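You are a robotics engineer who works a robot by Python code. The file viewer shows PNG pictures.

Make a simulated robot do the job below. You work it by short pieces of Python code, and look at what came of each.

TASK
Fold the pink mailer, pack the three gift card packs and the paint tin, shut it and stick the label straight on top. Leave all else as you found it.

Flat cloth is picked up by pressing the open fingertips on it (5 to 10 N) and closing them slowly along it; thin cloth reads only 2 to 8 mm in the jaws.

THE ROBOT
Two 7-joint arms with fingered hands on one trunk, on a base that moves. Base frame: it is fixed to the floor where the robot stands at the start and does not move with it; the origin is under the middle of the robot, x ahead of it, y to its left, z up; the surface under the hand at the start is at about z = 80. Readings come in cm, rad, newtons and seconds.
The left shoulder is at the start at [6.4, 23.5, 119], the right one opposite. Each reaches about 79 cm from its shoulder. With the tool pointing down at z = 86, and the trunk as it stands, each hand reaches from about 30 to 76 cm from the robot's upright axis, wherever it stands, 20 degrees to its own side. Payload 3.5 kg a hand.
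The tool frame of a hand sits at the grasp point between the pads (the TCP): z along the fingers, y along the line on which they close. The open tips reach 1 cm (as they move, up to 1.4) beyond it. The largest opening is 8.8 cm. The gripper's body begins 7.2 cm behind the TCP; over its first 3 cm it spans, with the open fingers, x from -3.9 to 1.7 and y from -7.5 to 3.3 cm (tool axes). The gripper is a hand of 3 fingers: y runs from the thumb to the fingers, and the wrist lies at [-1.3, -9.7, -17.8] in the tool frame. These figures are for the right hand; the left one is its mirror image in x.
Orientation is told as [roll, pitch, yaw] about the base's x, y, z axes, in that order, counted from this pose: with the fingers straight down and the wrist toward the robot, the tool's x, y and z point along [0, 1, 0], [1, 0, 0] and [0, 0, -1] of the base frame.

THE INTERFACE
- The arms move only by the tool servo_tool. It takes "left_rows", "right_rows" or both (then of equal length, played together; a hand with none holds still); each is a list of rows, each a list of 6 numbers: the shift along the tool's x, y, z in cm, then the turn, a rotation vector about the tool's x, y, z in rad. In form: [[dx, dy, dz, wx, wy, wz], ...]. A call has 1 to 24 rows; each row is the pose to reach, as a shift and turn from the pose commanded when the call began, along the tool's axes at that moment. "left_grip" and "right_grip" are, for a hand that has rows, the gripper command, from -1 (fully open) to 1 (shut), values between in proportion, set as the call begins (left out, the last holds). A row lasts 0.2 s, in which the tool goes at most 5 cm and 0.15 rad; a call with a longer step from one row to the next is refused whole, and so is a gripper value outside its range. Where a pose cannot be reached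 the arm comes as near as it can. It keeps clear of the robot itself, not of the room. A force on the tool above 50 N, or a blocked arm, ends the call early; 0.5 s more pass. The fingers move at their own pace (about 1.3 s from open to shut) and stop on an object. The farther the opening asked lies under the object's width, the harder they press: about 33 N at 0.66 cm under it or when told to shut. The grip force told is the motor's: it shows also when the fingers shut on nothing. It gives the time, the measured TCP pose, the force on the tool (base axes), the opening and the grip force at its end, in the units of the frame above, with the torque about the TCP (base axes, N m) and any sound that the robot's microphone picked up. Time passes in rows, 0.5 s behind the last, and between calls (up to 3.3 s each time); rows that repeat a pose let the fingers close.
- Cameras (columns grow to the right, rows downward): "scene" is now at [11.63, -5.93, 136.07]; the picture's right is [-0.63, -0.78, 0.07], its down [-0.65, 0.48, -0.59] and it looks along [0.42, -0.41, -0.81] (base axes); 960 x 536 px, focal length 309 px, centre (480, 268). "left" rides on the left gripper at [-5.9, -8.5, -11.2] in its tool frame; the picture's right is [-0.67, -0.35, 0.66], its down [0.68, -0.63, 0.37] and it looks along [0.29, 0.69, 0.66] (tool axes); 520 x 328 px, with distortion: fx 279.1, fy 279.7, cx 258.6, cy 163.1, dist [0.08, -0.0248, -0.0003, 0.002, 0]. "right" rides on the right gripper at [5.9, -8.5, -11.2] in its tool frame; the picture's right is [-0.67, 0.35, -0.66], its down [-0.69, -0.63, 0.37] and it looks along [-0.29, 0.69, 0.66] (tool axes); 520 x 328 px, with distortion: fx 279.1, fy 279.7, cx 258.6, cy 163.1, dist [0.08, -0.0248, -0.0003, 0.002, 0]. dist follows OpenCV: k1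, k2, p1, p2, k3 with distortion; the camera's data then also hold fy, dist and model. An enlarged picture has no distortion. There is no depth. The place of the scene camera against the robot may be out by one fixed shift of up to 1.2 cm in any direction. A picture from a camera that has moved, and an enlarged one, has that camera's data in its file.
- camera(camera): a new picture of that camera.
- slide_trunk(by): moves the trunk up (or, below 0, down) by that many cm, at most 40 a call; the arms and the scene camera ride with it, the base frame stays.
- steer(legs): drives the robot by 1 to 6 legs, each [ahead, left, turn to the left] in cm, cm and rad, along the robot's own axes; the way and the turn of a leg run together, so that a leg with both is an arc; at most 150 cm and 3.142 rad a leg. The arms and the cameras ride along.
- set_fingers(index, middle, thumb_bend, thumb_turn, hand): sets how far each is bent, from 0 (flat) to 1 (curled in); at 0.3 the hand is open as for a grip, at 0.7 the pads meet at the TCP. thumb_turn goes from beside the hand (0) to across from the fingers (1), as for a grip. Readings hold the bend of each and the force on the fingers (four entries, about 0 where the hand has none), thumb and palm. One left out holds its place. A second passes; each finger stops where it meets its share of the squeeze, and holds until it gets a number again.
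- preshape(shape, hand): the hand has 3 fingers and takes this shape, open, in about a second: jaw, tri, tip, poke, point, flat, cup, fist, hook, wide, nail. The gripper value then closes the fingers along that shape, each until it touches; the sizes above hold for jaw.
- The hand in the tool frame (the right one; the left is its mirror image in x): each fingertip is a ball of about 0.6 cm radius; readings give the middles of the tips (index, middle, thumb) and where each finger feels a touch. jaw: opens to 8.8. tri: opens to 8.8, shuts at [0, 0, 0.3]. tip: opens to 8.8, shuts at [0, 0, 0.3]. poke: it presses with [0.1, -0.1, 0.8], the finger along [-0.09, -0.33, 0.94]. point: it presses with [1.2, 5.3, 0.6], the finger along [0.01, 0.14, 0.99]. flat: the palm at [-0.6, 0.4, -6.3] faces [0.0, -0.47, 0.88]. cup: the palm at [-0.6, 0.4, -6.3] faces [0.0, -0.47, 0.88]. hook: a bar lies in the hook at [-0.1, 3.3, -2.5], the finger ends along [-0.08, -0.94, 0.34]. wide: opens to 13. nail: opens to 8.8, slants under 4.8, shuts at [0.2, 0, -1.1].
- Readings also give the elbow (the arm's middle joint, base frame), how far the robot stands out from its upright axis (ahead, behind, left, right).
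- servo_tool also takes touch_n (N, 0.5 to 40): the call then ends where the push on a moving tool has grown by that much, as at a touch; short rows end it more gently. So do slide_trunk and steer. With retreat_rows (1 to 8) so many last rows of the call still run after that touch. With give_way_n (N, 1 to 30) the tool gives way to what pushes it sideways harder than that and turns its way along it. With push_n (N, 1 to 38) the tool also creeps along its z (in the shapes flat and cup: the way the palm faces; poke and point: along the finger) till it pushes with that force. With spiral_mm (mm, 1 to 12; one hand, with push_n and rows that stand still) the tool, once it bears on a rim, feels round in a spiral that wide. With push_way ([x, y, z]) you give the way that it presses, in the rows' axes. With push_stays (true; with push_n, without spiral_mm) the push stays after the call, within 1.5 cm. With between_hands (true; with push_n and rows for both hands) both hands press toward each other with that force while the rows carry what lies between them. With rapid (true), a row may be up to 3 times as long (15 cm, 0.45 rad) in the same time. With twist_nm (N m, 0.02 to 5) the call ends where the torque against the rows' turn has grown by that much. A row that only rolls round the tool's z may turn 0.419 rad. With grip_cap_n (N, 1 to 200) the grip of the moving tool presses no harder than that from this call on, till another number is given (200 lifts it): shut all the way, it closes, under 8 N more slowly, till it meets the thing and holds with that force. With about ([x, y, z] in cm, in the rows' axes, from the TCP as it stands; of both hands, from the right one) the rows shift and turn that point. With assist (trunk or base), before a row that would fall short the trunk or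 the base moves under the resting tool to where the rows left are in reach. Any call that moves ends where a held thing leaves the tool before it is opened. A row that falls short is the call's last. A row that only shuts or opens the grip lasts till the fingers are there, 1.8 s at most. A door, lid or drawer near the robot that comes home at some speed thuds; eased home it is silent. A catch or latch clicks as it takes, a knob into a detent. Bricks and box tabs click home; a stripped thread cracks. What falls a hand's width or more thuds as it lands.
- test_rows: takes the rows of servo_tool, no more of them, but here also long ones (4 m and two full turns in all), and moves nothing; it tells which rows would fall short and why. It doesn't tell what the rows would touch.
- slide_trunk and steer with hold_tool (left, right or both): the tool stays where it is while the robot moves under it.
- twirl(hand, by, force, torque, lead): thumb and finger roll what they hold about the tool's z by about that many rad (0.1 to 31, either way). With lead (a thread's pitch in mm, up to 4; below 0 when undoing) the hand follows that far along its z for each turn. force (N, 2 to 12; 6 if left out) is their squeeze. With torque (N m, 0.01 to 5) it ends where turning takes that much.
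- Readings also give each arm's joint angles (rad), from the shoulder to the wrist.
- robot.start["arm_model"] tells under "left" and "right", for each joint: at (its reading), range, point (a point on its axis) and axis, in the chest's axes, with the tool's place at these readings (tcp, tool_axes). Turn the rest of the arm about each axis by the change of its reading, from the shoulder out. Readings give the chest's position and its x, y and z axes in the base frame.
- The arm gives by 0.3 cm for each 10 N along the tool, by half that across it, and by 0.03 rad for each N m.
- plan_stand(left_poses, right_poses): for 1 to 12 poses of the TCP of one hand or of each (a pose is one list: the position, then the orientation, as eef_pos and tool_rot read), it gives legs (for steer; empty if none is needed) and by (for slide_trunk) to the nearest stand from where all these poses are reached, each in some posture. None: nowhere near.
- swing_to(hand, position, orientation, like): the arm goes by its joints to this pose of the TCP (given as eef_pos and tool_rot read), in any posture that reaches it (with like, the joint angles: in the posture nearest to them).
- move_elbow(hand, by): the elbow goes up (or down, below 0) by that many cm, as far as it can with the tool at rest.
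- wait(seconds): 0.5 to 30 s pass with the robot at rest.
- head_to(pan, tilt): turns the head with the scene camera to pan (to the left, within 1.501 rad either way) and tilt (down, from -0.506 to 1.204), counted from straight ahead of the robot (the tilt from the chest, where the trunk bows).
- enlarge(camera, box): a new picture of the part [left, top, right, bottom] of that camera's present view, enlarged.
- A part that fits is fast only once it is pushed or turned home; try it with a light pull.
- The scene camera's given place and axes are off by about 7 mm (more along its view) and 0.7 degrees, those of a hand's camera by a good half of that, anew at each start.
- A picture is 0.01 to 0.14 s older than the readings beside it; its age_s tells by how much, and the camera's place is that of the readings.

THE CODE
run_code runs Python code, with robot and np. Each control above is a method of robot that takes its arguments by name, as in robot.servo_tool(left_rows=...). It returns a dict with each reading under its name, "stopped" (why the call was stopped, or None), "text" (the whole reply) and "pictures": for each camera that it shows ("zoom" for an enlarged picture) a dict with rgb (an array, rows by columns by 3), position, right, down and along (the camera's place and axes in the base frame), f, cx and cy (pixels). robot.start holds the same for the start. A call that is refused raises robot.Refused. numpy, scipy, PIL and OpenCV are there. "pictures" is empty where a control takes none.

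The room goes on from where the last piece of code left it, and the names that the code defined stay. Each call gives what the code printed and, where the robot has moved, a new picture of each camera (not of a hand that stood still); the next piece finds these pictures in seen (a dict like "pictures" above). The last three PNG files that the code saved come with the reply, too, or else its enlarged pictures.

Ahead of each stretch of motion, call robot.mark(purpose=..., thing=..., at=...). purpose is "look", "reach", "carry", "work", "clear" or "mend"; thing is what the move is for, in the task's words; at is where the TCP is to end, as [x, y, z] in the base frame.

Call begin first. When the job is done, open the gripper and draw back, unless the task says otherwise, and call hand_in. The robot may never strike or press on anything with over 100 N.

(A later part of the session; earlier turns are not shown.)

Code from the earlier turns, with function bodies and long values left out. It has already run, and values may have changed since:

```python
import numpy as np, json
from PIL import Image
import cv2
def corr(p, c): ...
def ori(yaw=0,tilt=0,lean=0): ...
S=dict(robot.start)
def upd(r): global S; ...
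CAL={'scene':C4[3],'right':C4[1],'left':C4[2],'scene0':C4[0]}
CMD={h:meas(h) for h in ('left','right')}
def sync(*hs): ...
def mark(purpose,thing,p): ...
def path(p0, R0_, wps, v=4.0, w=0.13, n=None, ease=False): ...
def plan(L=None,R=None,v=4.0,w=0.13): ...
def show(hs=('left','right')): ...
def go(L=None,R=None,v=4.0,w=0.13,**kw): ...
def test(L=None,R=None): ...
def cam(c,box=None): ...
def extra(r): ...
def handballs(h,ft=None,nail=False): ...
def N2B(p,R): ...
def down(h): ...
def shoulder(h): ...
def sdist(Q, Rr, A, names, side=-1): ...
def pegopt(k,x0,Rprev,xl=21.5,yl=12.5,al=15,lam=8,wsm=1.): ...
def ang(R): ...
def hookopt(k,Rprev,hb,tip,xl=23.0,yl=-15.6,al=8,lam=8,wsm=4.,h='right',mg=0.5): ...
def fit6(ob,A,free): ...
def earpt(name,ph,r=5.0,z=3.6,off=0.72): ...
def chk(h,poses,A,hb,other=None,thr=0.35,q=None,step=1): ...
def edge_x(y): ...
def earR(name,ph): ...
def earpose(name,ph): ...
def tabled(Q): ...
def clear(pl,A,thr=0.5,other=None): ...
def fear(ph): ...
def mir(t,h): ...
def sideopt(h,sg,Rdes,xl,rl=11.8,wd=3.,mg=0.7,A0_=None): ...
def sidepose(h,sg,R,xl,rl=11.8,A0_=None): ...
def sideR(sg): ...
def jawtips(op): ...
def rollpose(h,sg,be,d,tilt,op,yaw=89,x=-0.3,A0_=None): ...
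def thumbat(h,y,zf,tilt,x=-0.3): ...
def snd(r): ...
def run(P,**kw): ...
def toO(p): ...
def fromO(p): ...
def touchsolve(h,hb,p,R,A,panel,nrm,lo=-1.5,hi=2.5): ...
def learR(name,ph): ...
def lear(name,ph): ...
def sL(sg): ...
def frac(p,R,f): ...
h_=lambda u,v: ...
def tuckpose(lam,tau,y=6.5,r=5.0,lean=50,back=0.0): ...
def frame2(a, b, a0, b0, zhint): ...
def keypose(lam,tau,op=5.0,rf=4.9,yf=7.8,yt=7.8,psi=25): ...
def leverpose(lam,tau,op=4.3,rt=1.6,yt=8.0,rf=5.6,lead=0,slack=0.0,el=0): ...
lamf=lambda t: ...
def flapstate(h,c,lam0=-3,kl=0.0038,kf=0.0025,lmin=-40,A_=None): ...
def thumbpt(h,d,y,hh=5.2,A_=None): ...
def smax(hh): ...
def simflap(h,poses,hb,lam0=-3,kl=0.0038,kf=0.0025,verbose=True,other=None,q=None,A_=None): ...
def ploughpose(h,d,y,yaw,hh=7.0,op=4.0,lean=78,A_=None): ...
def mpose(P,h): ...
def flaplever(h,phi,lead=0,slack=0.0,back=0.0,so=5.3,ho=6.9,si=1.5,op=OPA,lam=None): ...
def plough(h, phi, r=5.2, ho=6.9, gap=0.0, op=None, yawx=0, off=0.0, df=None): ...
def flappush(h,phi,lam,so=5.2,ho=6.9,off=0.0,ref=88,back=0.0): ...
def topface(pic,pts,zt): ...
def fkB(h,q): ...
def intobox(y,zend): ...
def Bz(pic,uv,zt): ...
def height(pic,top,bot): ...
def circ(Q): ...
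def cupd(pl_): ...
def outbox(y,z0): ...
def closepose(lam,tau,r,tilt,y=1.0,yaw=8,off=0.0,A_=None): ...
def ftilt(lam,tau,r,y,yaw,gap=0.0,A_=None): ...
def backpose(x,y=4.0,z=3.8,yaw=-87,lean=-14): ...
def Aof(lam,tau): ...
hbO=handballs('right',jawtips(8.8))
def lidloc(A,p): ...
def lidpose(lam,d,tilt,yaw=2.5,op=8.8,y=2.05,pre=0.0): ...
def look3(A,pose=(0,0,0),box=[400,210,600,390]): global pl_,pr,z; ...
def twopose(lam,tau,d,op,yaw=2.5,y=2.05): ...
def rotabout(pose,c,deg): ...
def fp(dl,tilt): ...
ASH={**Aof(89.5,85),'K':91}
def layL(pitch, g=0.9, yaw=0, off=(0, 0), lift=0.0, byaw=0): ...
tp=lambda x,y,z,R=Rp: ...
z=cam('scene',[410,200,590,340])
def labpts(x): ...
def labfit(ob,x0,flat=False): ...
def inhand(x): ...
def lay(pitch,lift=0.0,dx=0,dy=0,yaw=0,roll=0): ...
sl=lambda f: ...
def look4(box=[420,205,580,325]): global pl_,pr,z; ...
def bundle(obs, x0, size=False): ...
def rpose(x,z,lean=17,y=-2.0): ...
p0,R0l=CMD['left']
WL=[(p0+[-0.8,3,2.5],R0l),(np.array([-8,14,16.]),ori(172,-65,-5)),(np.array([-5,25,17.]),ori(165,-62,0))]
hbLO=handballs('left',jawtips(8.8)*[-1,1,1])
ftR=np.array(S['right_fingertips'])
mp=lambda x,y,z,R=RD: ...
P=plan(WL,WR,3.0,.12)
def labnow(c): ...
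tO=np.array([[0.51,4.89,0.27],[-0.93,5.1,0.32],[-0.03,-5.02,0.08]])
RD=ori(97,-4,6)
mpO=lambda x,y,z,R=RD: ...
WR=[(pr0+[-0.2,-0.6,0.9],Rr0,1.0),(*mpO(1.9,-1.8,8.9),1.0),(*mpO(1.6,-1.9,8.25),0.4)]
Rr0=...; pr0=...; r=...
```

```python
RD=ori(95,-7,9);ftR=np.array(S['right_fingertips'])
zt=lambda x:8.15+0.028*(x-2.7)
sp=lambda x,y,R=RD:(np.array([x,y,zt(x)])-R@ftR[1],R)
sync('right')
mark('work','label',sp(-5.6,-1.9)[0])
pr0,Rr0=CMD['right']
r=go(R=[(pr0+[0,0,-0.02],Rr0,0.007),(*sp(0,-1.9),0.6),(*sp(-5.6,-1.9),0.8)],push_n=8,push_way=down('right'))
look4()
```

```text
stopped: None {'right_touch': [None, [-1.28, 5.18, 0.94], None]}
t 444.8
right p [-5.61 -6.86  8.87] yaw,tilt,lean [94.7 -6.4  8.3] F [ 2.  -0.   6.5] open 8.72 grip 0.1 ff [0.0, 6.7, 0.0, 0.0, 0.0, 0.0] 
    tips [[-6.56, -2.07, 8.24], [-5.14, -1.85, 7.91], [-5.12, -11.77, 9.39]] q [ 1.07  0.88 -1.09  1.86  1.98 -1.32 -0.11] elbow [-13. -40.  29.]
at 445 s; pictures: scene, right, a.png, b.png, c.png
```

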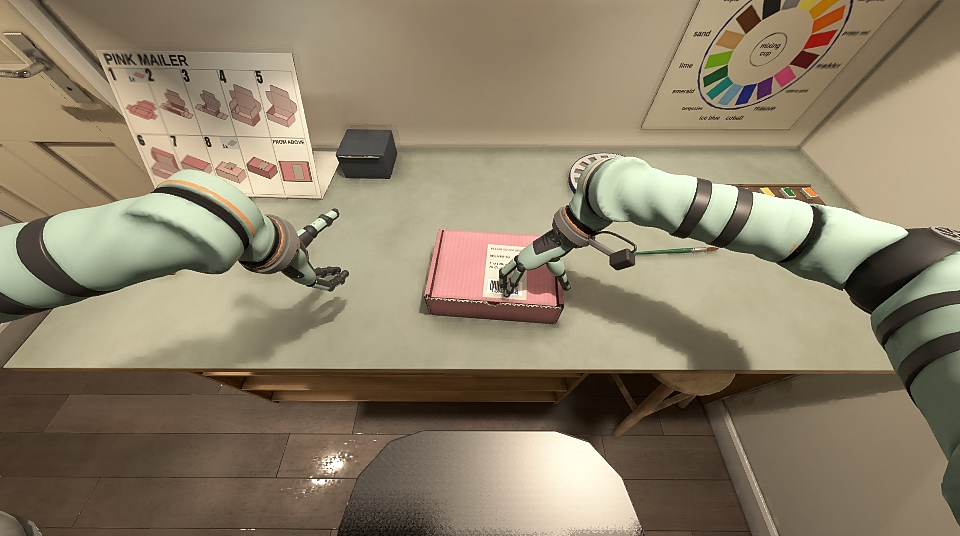

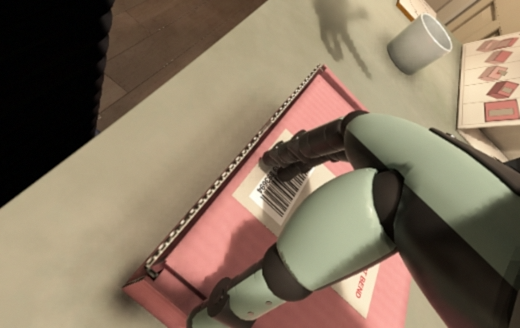

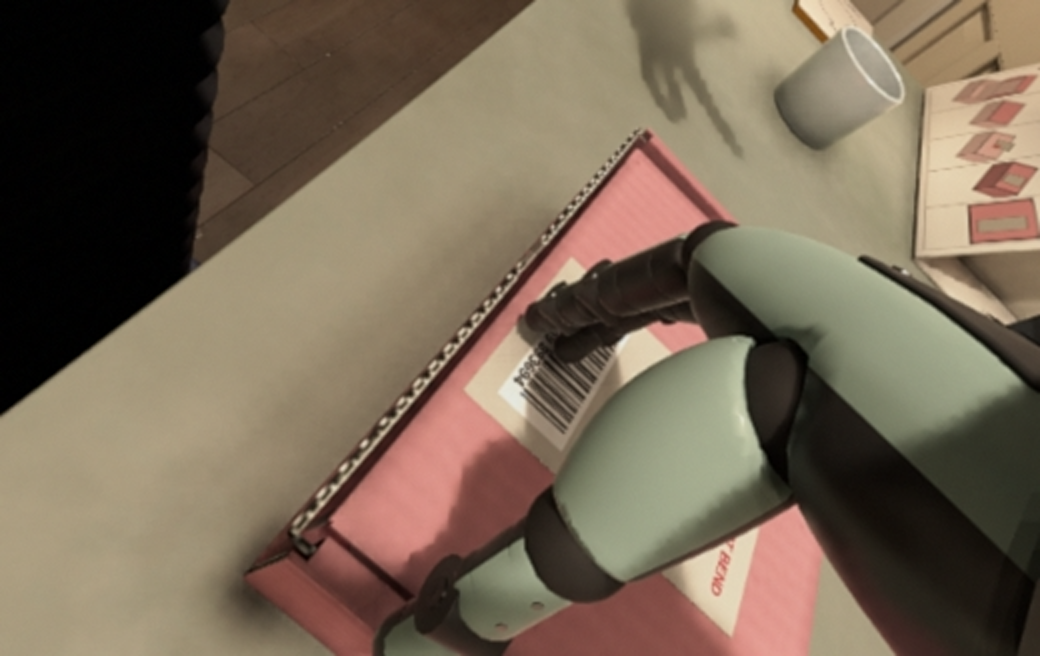

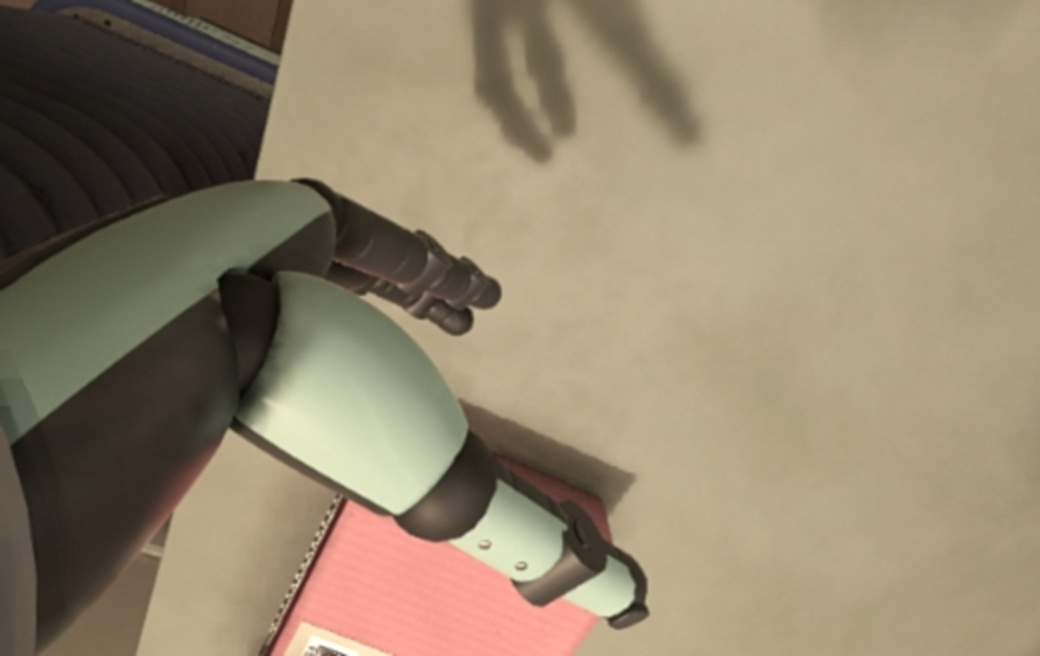

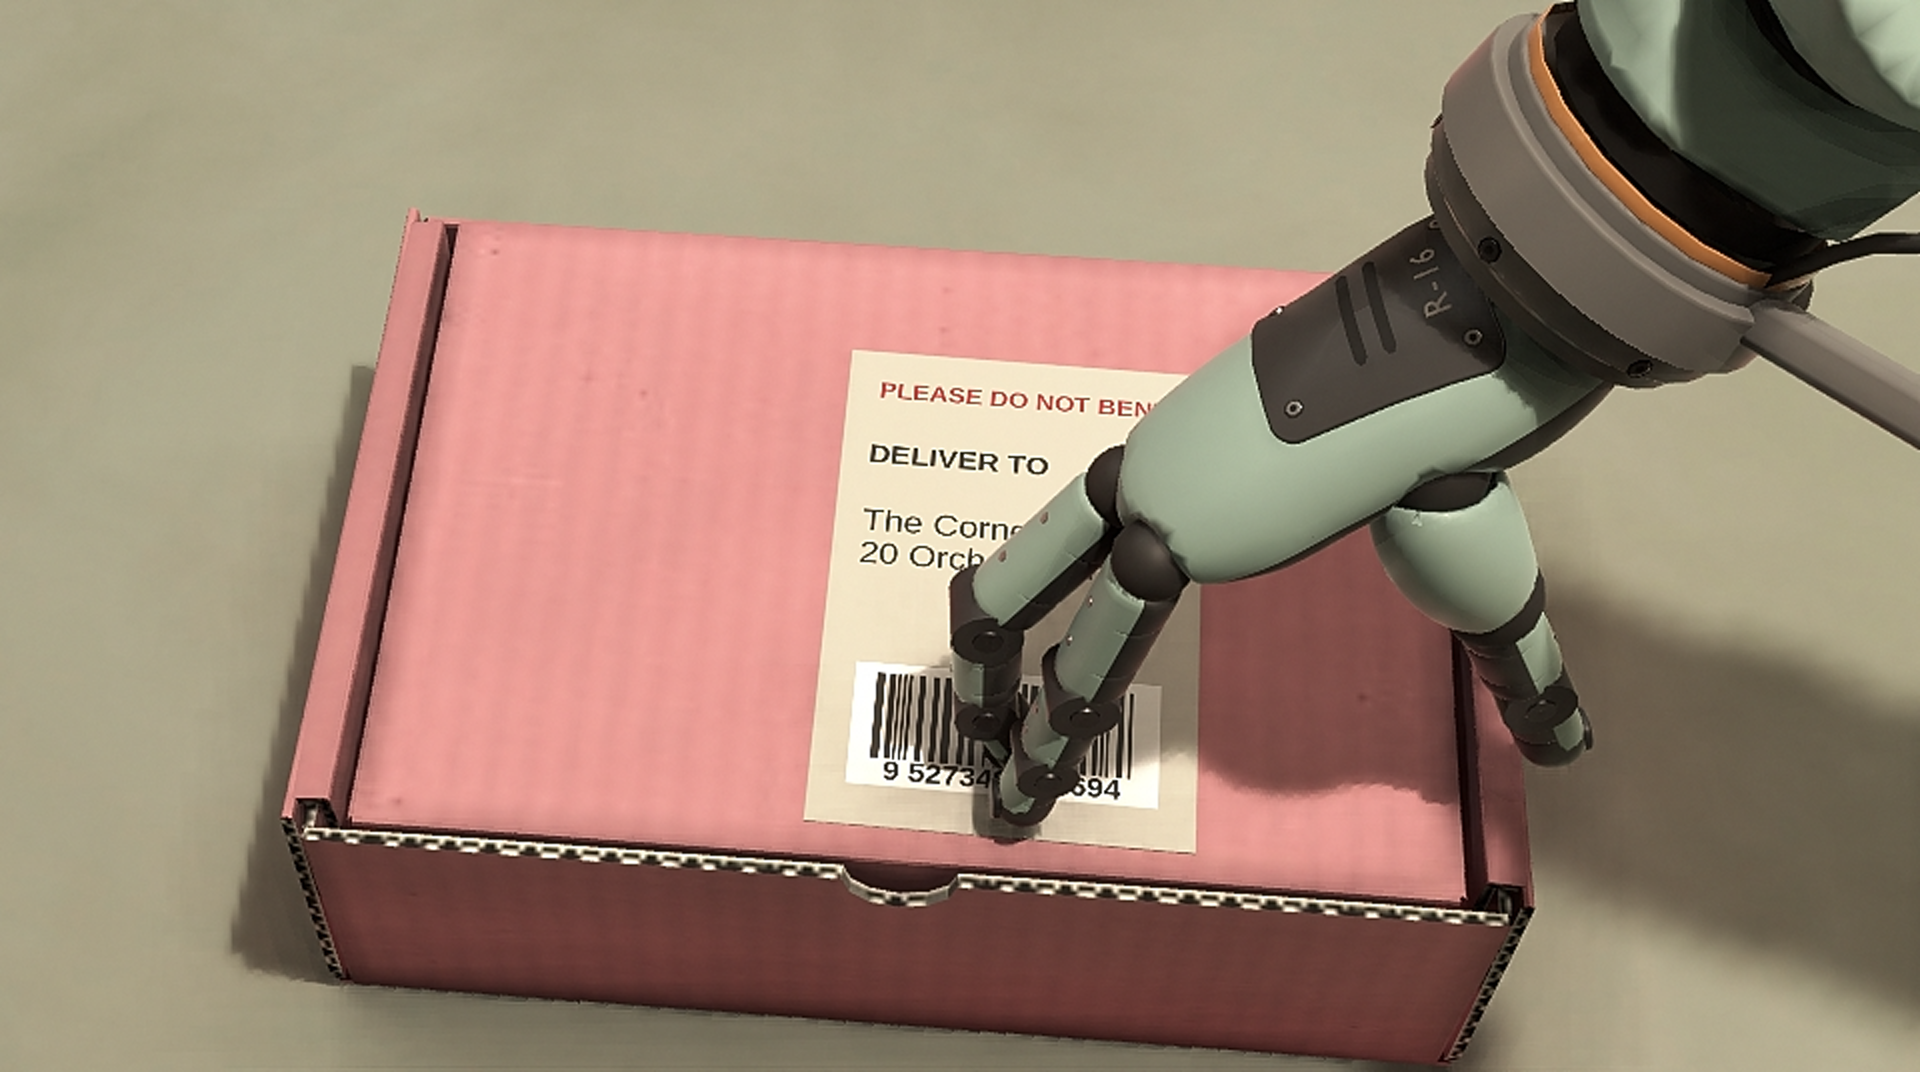

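```python
zt=lambda x:7.98+0.028*(x-2.7)
print(CMD['right'][0],sp(-5.6,-1.9)[0])
mark('work','label',sp(-5.6,-4.7)[0])
WP=[sp(-5.8,0.3),sp(-5.2,0.95),sp(2.9,0.85),sp(3.6,0.2),sp(3.5,-4.1),sp(2.8,-4.75),sp(-5.8,-4.65)]
r=go(R=WP,v=1.15,push_n=8,push_way=down('right'))
look4()
```

```text
[-5.827 -6.906  8.75 ] [-5.921 -6.924  8.782]
stopped: None {'right_touch': [None, [-1.33, 5.43, 0.96], None]}
t 449.9
right p [-5.89 -9.52  8.76] yaw,tilt,lean [94.5 -6.4  8.3] F [ 2.3 -0.4  8.1] open 8.8 grip 0.0 ff [0.0, 8.2, 0.1, 0.0, 0.1, 0.1] 
    tips [[-6.83, -4.73, 8.13], [-5.54, -4.35, 7.73], [-5.42, -14.43, 9.28]] q [ 1.02  0.95 -1.05  1.9   2.01 -1.33 -0.16] elbow [-15. -42.  29.]
at 450 s; pictures: scene, right, a.png, b.png, c.png
```

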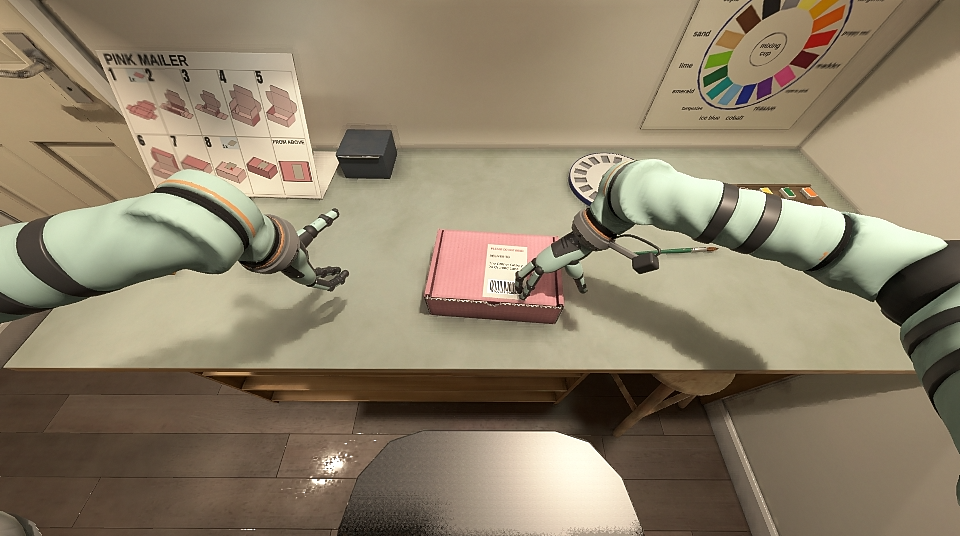

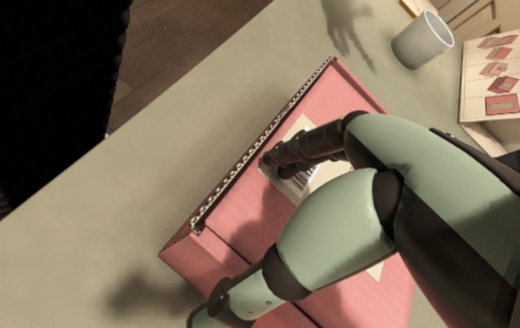

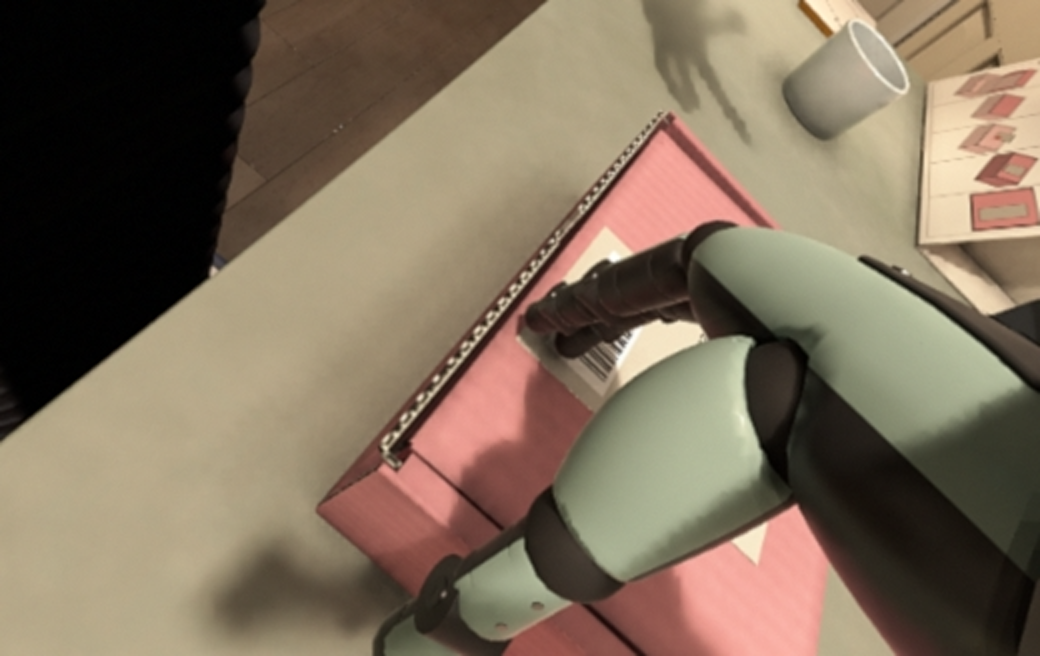

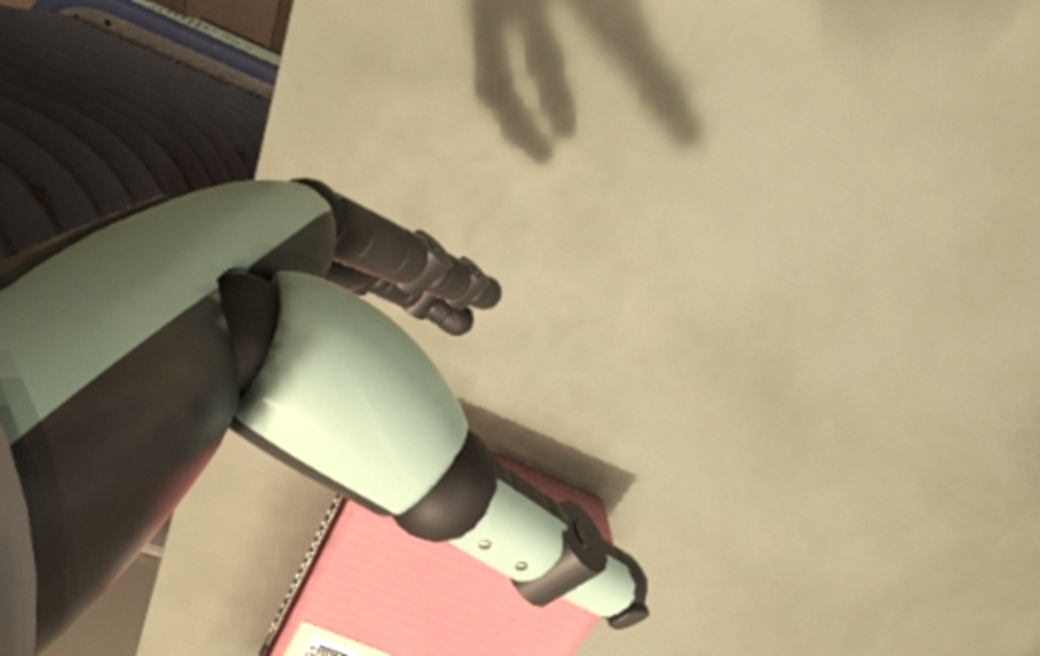

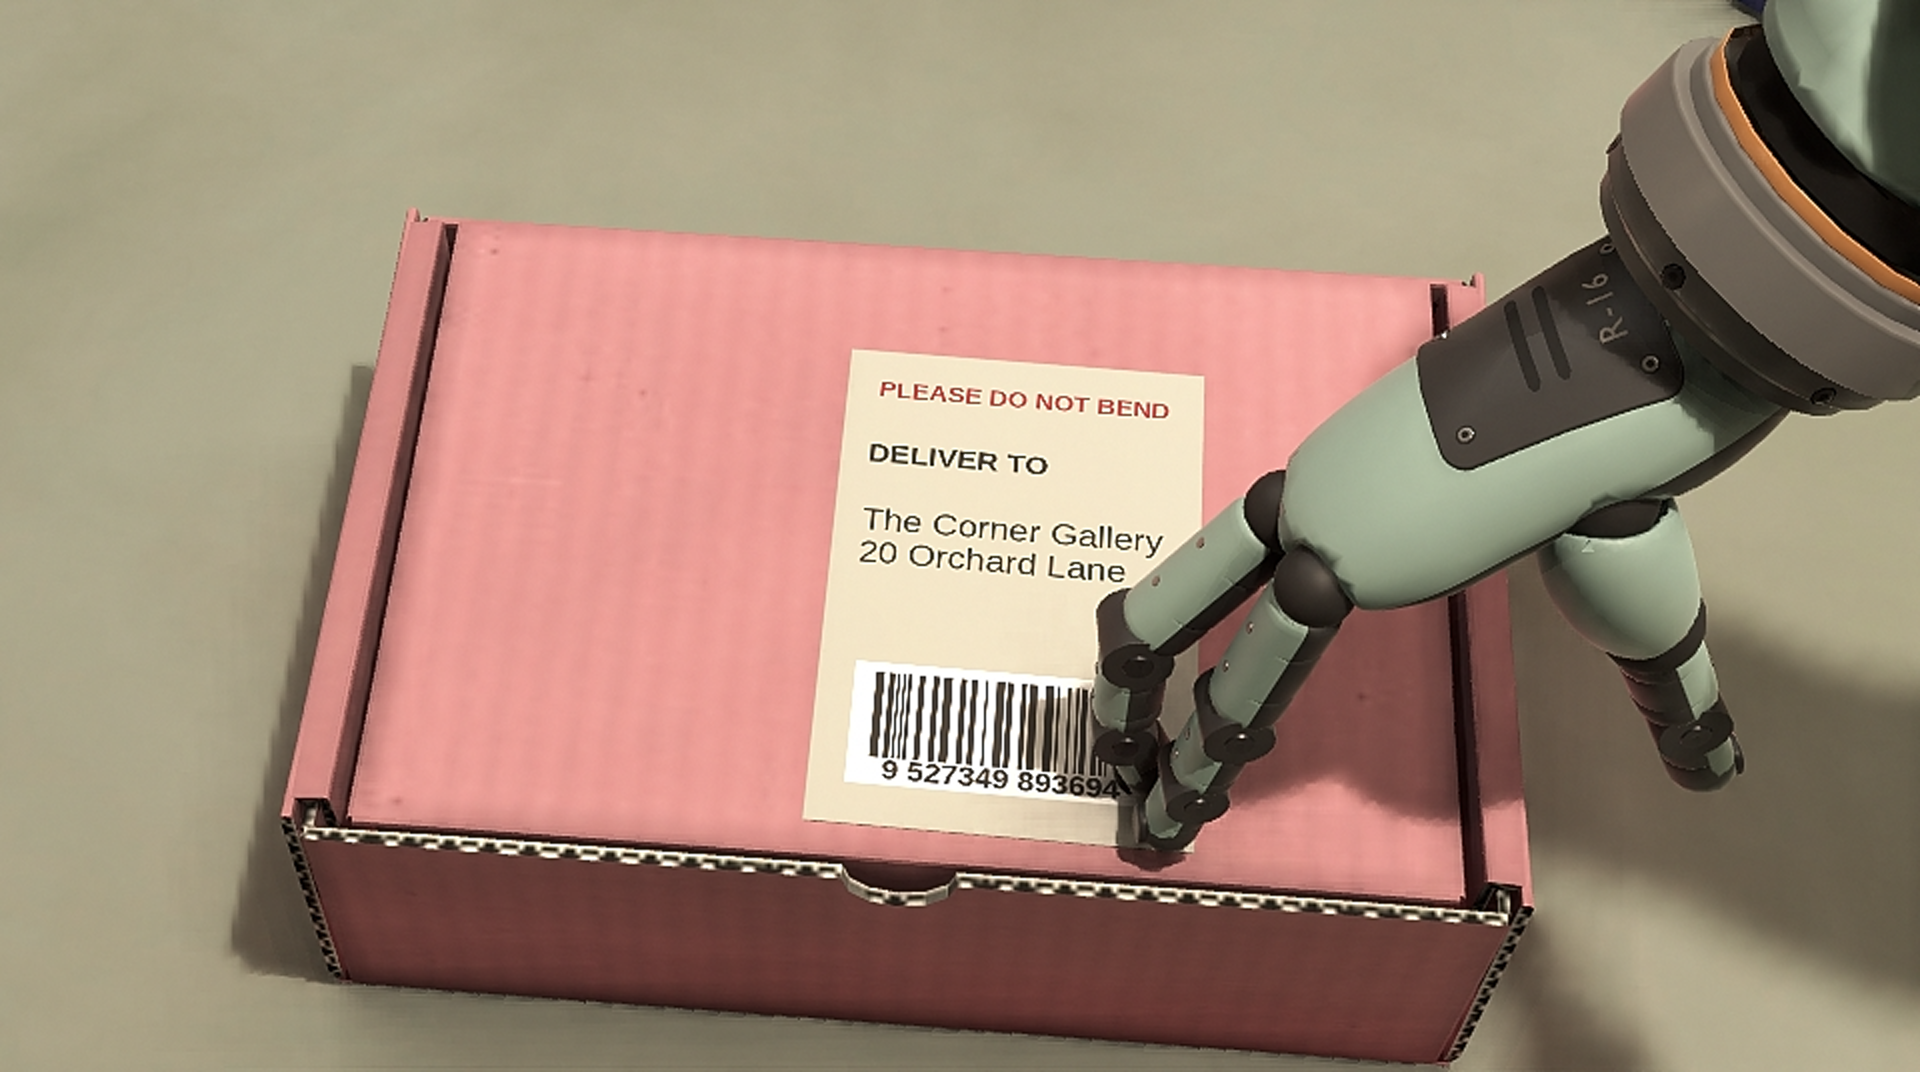

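```python
pr0,Rr0=CMD['right']
WR=[(pr0+[0,-0.8,3.5],Rr0,1.8),(np.array([-5,-25,19.]),ori(88,-5,12),3.2)]
chk('right',path(pr0,Rr0,WR,3,.12)[1:],ASH,hbO,thr=0.8,step=3)
mark('clear','mailer',WR[-1][0])
r=go(R=WR)
r=upd(robot.wait(seconds=2));
ps=cam('scene');Image.fromarray(cv2.resize(ps['rgb'],None,fx=2,fy=2,interpolation=cv2.INTER_CUBIC)).save('a.png')
z=cam('scene',[415,220,575,330]);Image.fromarray(cv2.resize(z['rgb'],None,fx=2,fy=2,interpolation=cv2.INTER_CUBIC)).save('c.png')
Image.fromarray(cv2.resize(robot.start['pictures']['scene']['rgb'],None,fx=2,fy=2,interpolation=cv2.INTER_CUBIC)).save('b.png')
```

```text
0 [ -6.1 -10.3  11.7] [95. -7.  9.] [ 1.07  0.99 -1.04  1.91  2.1  -1.38 -0.13] 0.0 []
3 [ -5.6 -17.4  15.4] [92. -6. 10.] [ 1.03  1.22 -0.95  1.95  2.31 -1.43 -0.24] 0.0 []
6 [ -5. -25.  19.] [88. -5. 12.] [ 0.97  1.43 -0.86  1.89  2.55 -1.51 -0.37] 0.0 []
t 452.0
right p [ -5.15 -25.24  18.95] yaw,tilt,lean [87.8 -5.1 11.7] F [-0.2 -0.4 -1.2] open 8.74 grip 0.0 ff [0.0, 0.0, 0.1, 0.1, 0.1, 0.0] 
    tips [[-5.53, -20.35, 18.46], [-4.26, -20.35, 18.0], [-5.24, -30.18, 19.36]] q [ 0.97  1.45 -0.86  1.92  2.54 -1.5  -0.37] elbow [-23. -51.  38.]
at 455 s; pictures: scene, right, a.png, c.png, b.png
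```

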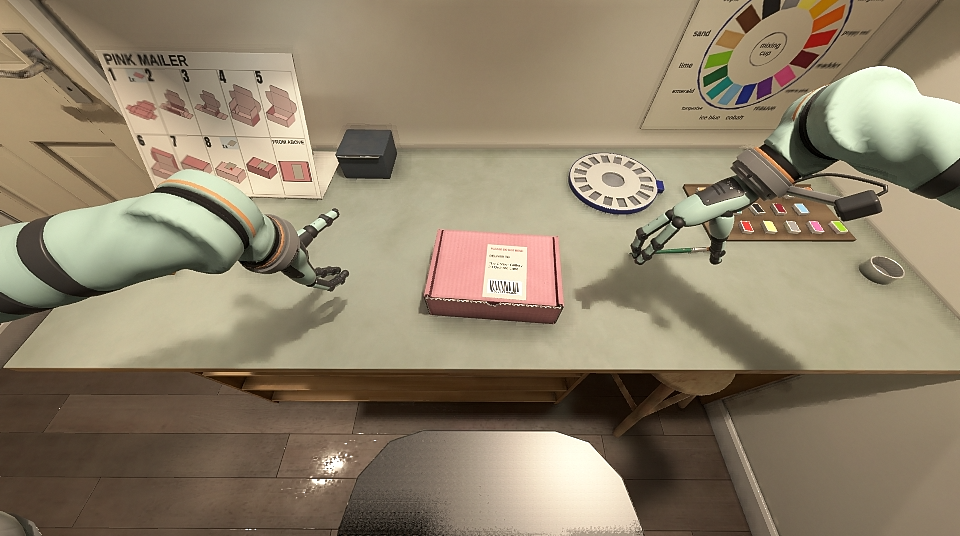

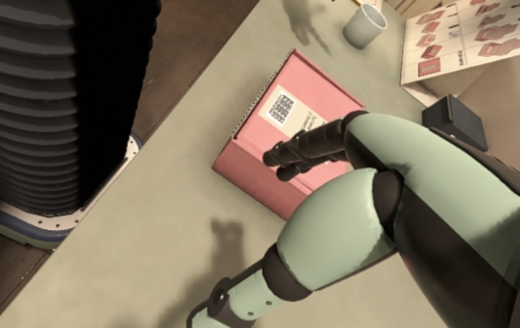

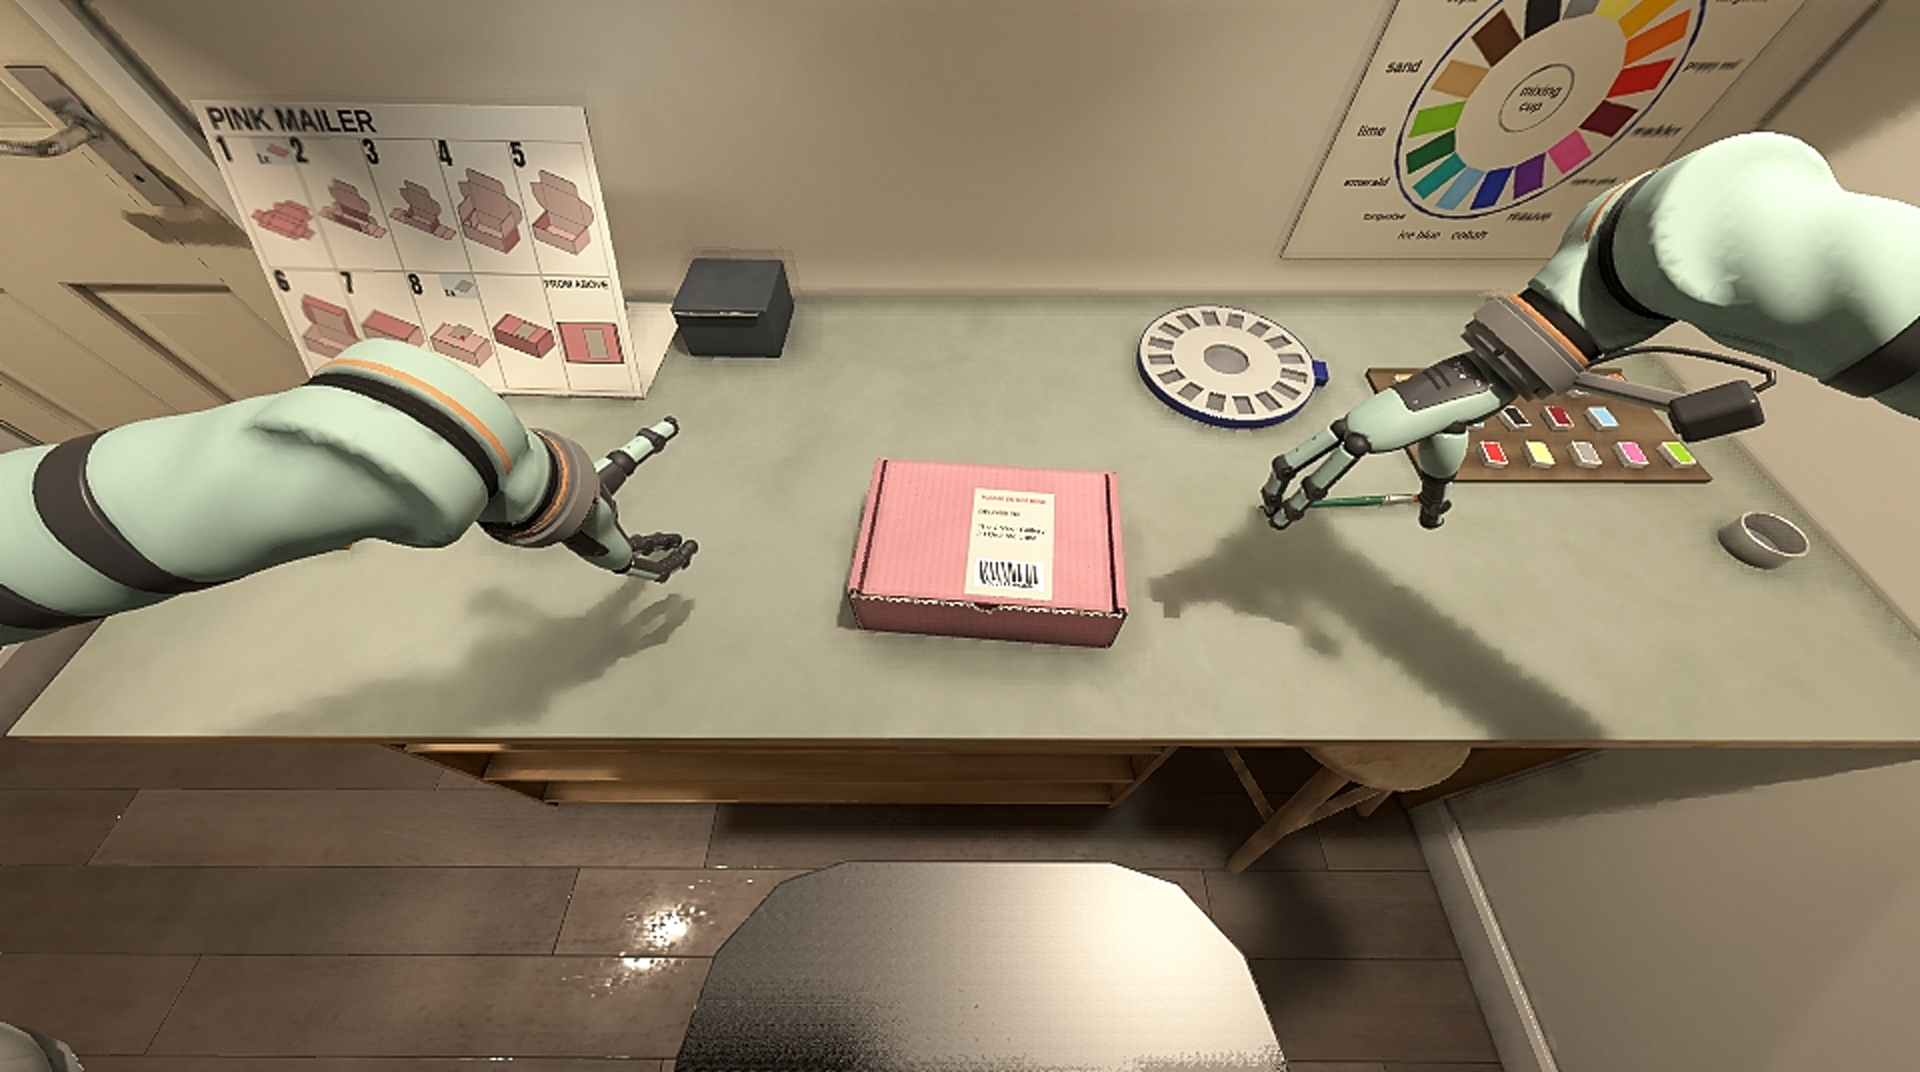

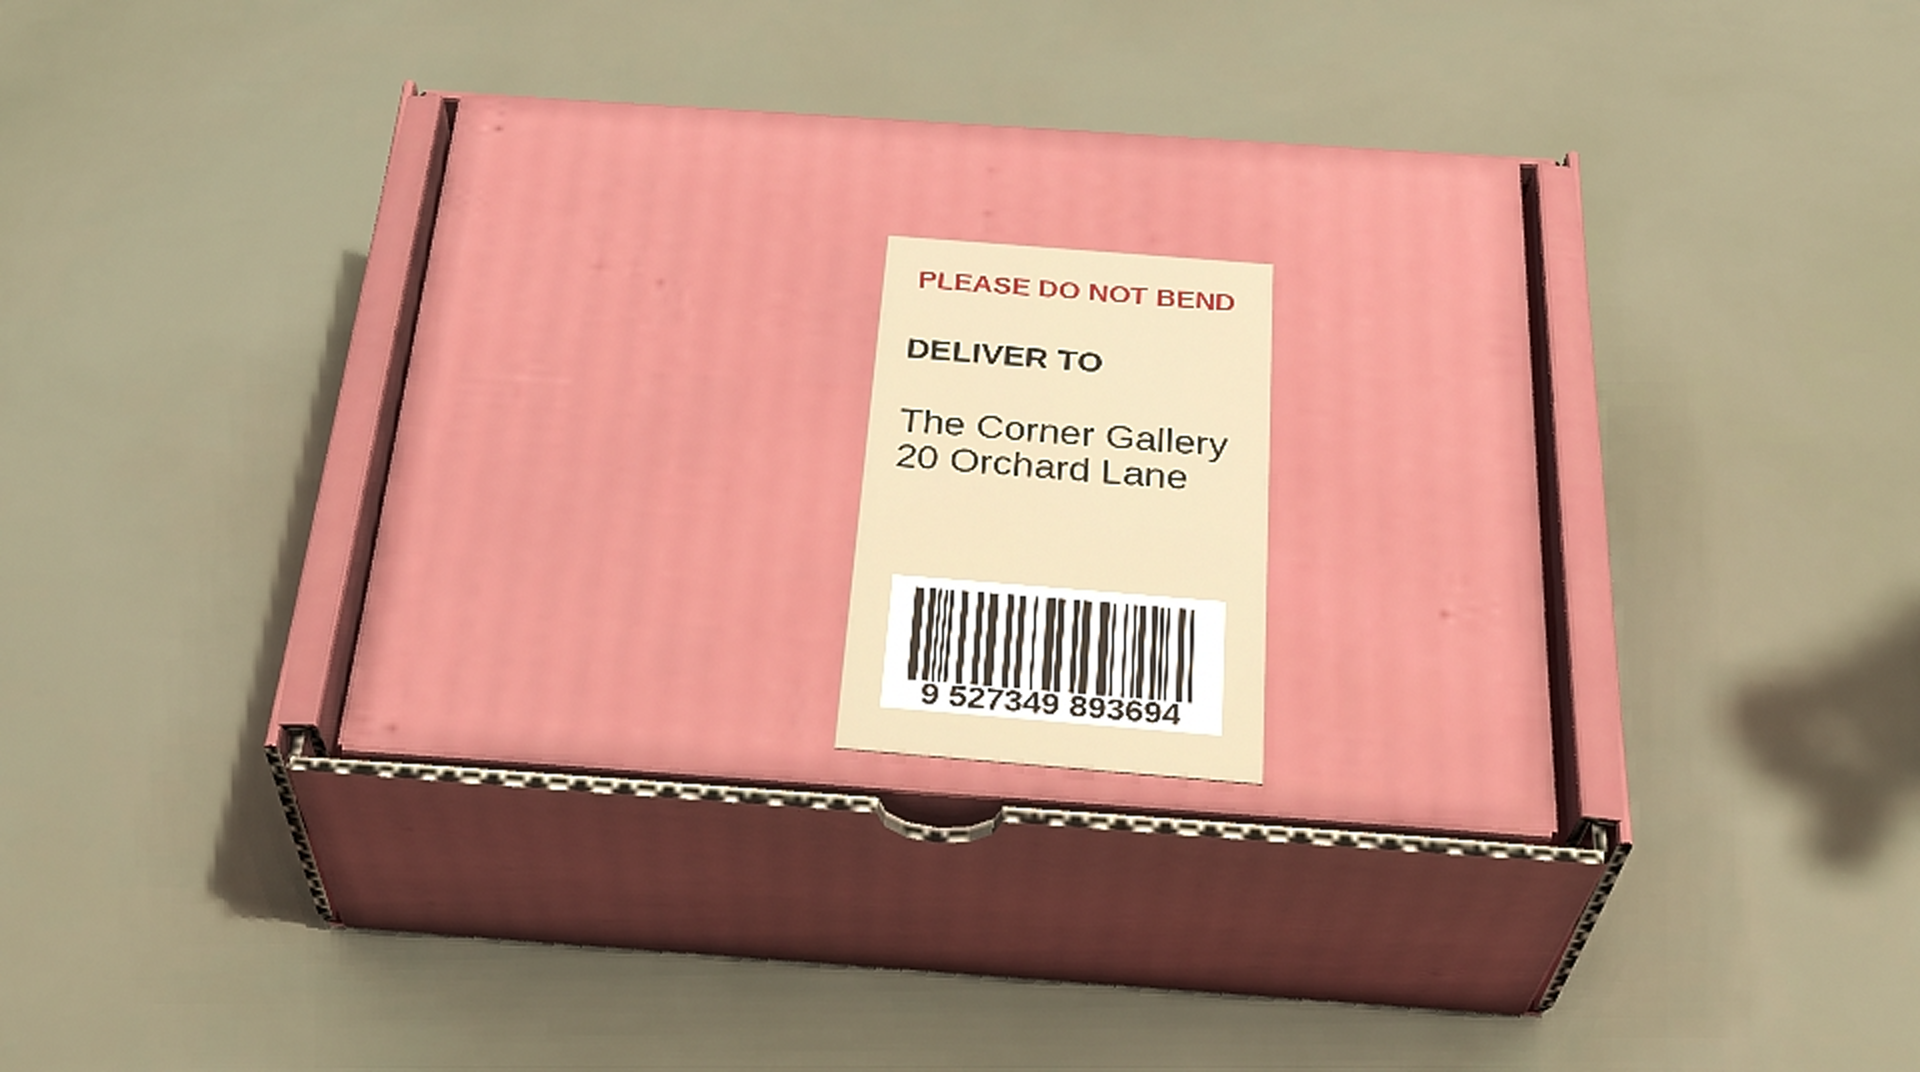

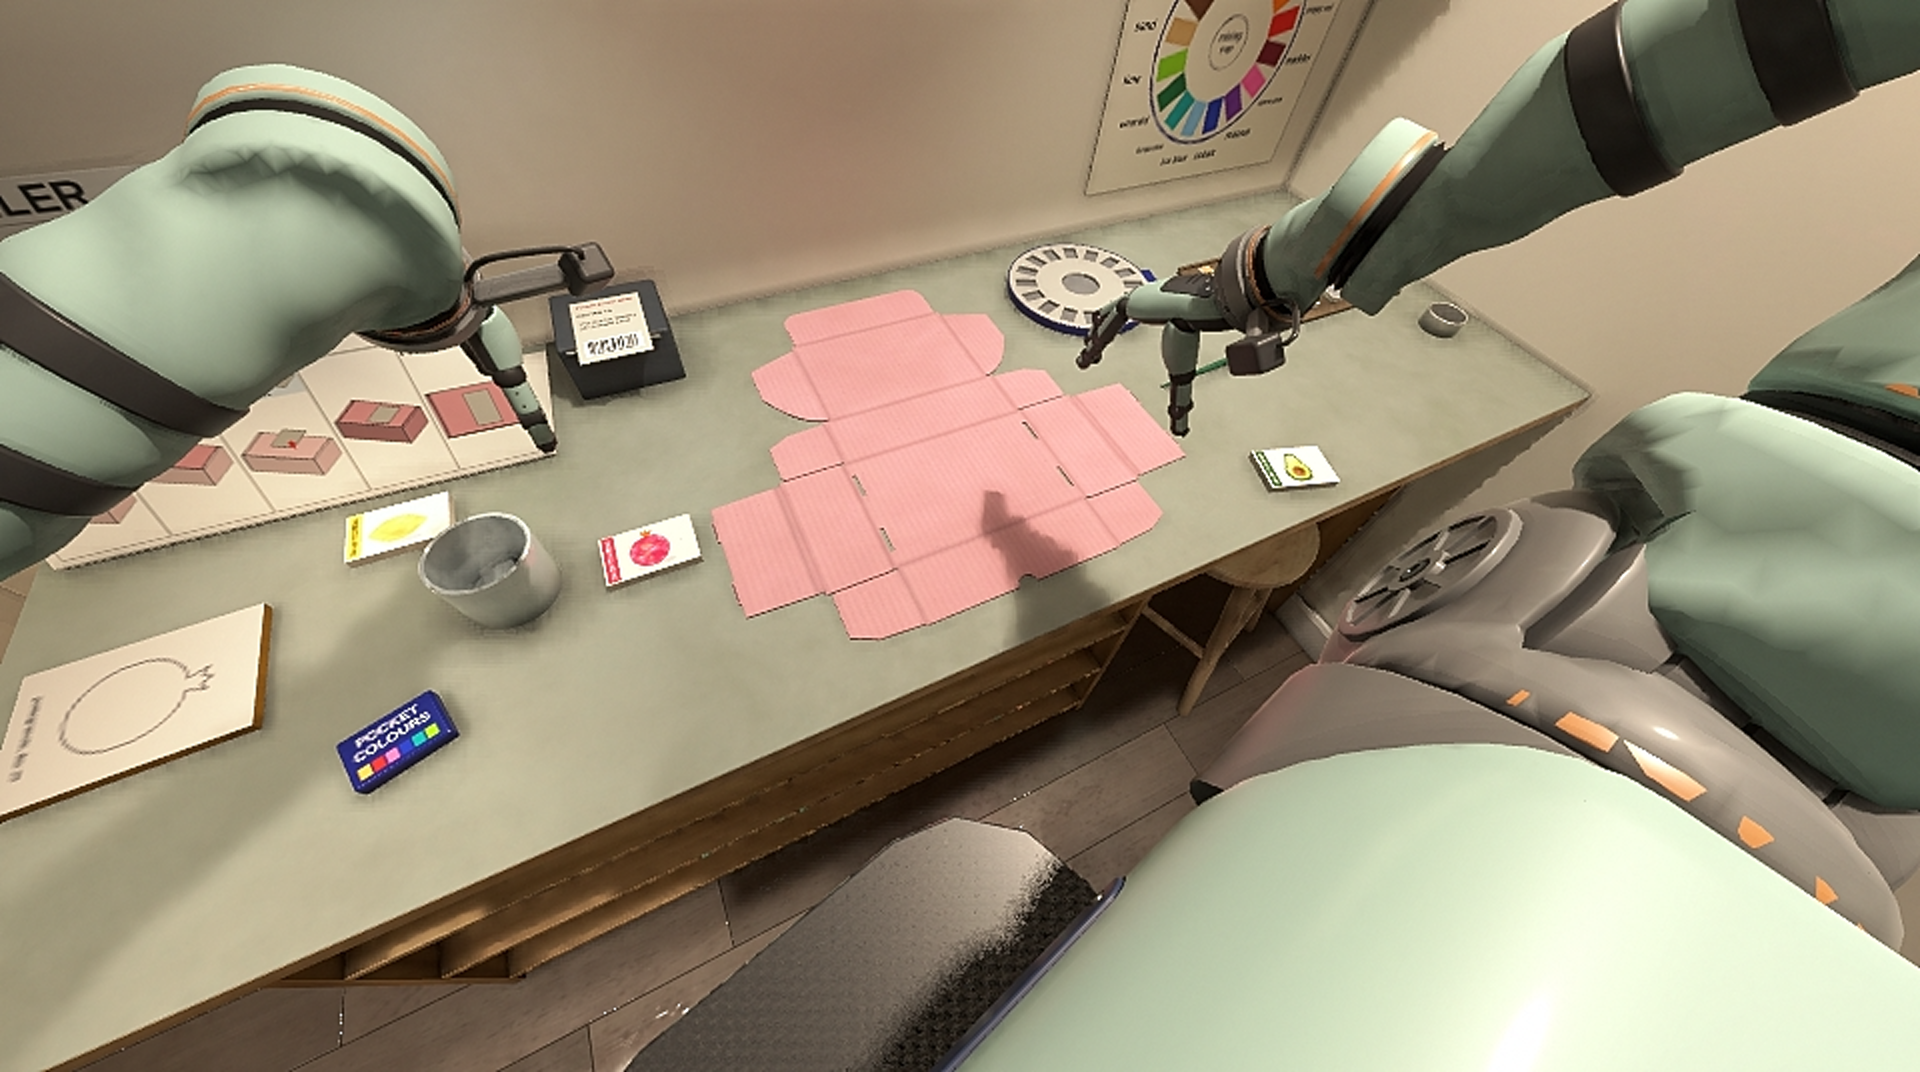

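```python
Hm=cv2.getPerspectiveTransform(np.float32([(459,97),(1520,161),(1554,835),(340,746)]),np.float32([(7.5,10.8),(7.5,-10.8),(-7.5,-10.8),(-7.5,10.8)]))
Lq=cv2.perspectiveTransform(np.float32([[(888,235),(1274,264),(1263,784),(835,746)]]),Hm)[0]
d=Lq[0]+Lq[1]-Lq[2]-Lq[3];print(Lq.round(2).tolist(),'centre',Lq.mean(0).round(2),'angle',np.degrees(np.arctan2(d[1],d[0])).round(1))
s0=robot.start['pictures']['scene'];prn=cam('right')
for nm,a,pb,b,zz in [('palette',(1078,283),ps,(1225,357),1.5),('small cup',(1446,313),ps,(1773,533),3),('dispenser',(588,399),ps,(689,355),0),('brush',(1162,386),cam('scene'),(1260,507),.5)]:
    print(nm,(Bz(s0,a,zz)-Bz(pb,b,zz)).round(1))
print('cup',Bz(s0,(475,555),7).round(1),Bz(prn,(748,32),7).round(1))
```

```text
[[4.659999847412109, 1.7599999904632568], [4.539999961853027, -5.880000114440918], [-6.920000076293945, -5.710000038146973], [-6.78000020980835, 1.9299999475479126]] centre [-1.12 -1.98] angle -0.8
palette [ 4.3 -3.9  0. ]
small cup [ 3.2 -6.8 -0. ]
dispenser [ 3.5 -1.5  0. ]
brush [ 3.  -3.9  0. ]
cup [ 6.4 48.2  7. ] [ 4.2 47.8  7. ]
at 457 s; pictures: none, as the robot has not moved
```

```python
s0c=corr(robot.start['pictures']['scene'],CAL['scene']);A_=[];B_=[]
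for nm,a,pb,b,zz in [('palette',(1078,283),ps,(1225,357),1.5),('small cup',(1446,313),ps,(1773,533),3),('dispenser',(588,399),ps,(689,355),0),('brush',(1162,386),ps,(1260,507),.5),('board corner',(556,452),ps,(643,397),0),('table corner',(1287,187),ps,(1600,296),0),('cup',(475,555),prn,(748,32),7)]:
    A_.append(Bz(s0c,a,zz));B_.append(Bz(pb,b,zz));print(nm,(A_[-1]-B_[-1]).round(1))
```

```text
palette [0.  0.1 0. ]
small cup [0.1 0.2 0. ]
dispenser [-0.  -0.9  0. ]
brush [ 0.2 -0.2  0. ]
board corner [ 0.2 -0.4  0. ]
table corner [ 0.3 -0.6  0. ]
cup [-0.2  0.5 -0. ]
at 457 s; pictures: none, as the robot has not moved
```

Request:
hand_in()

```text
Handed in.
```

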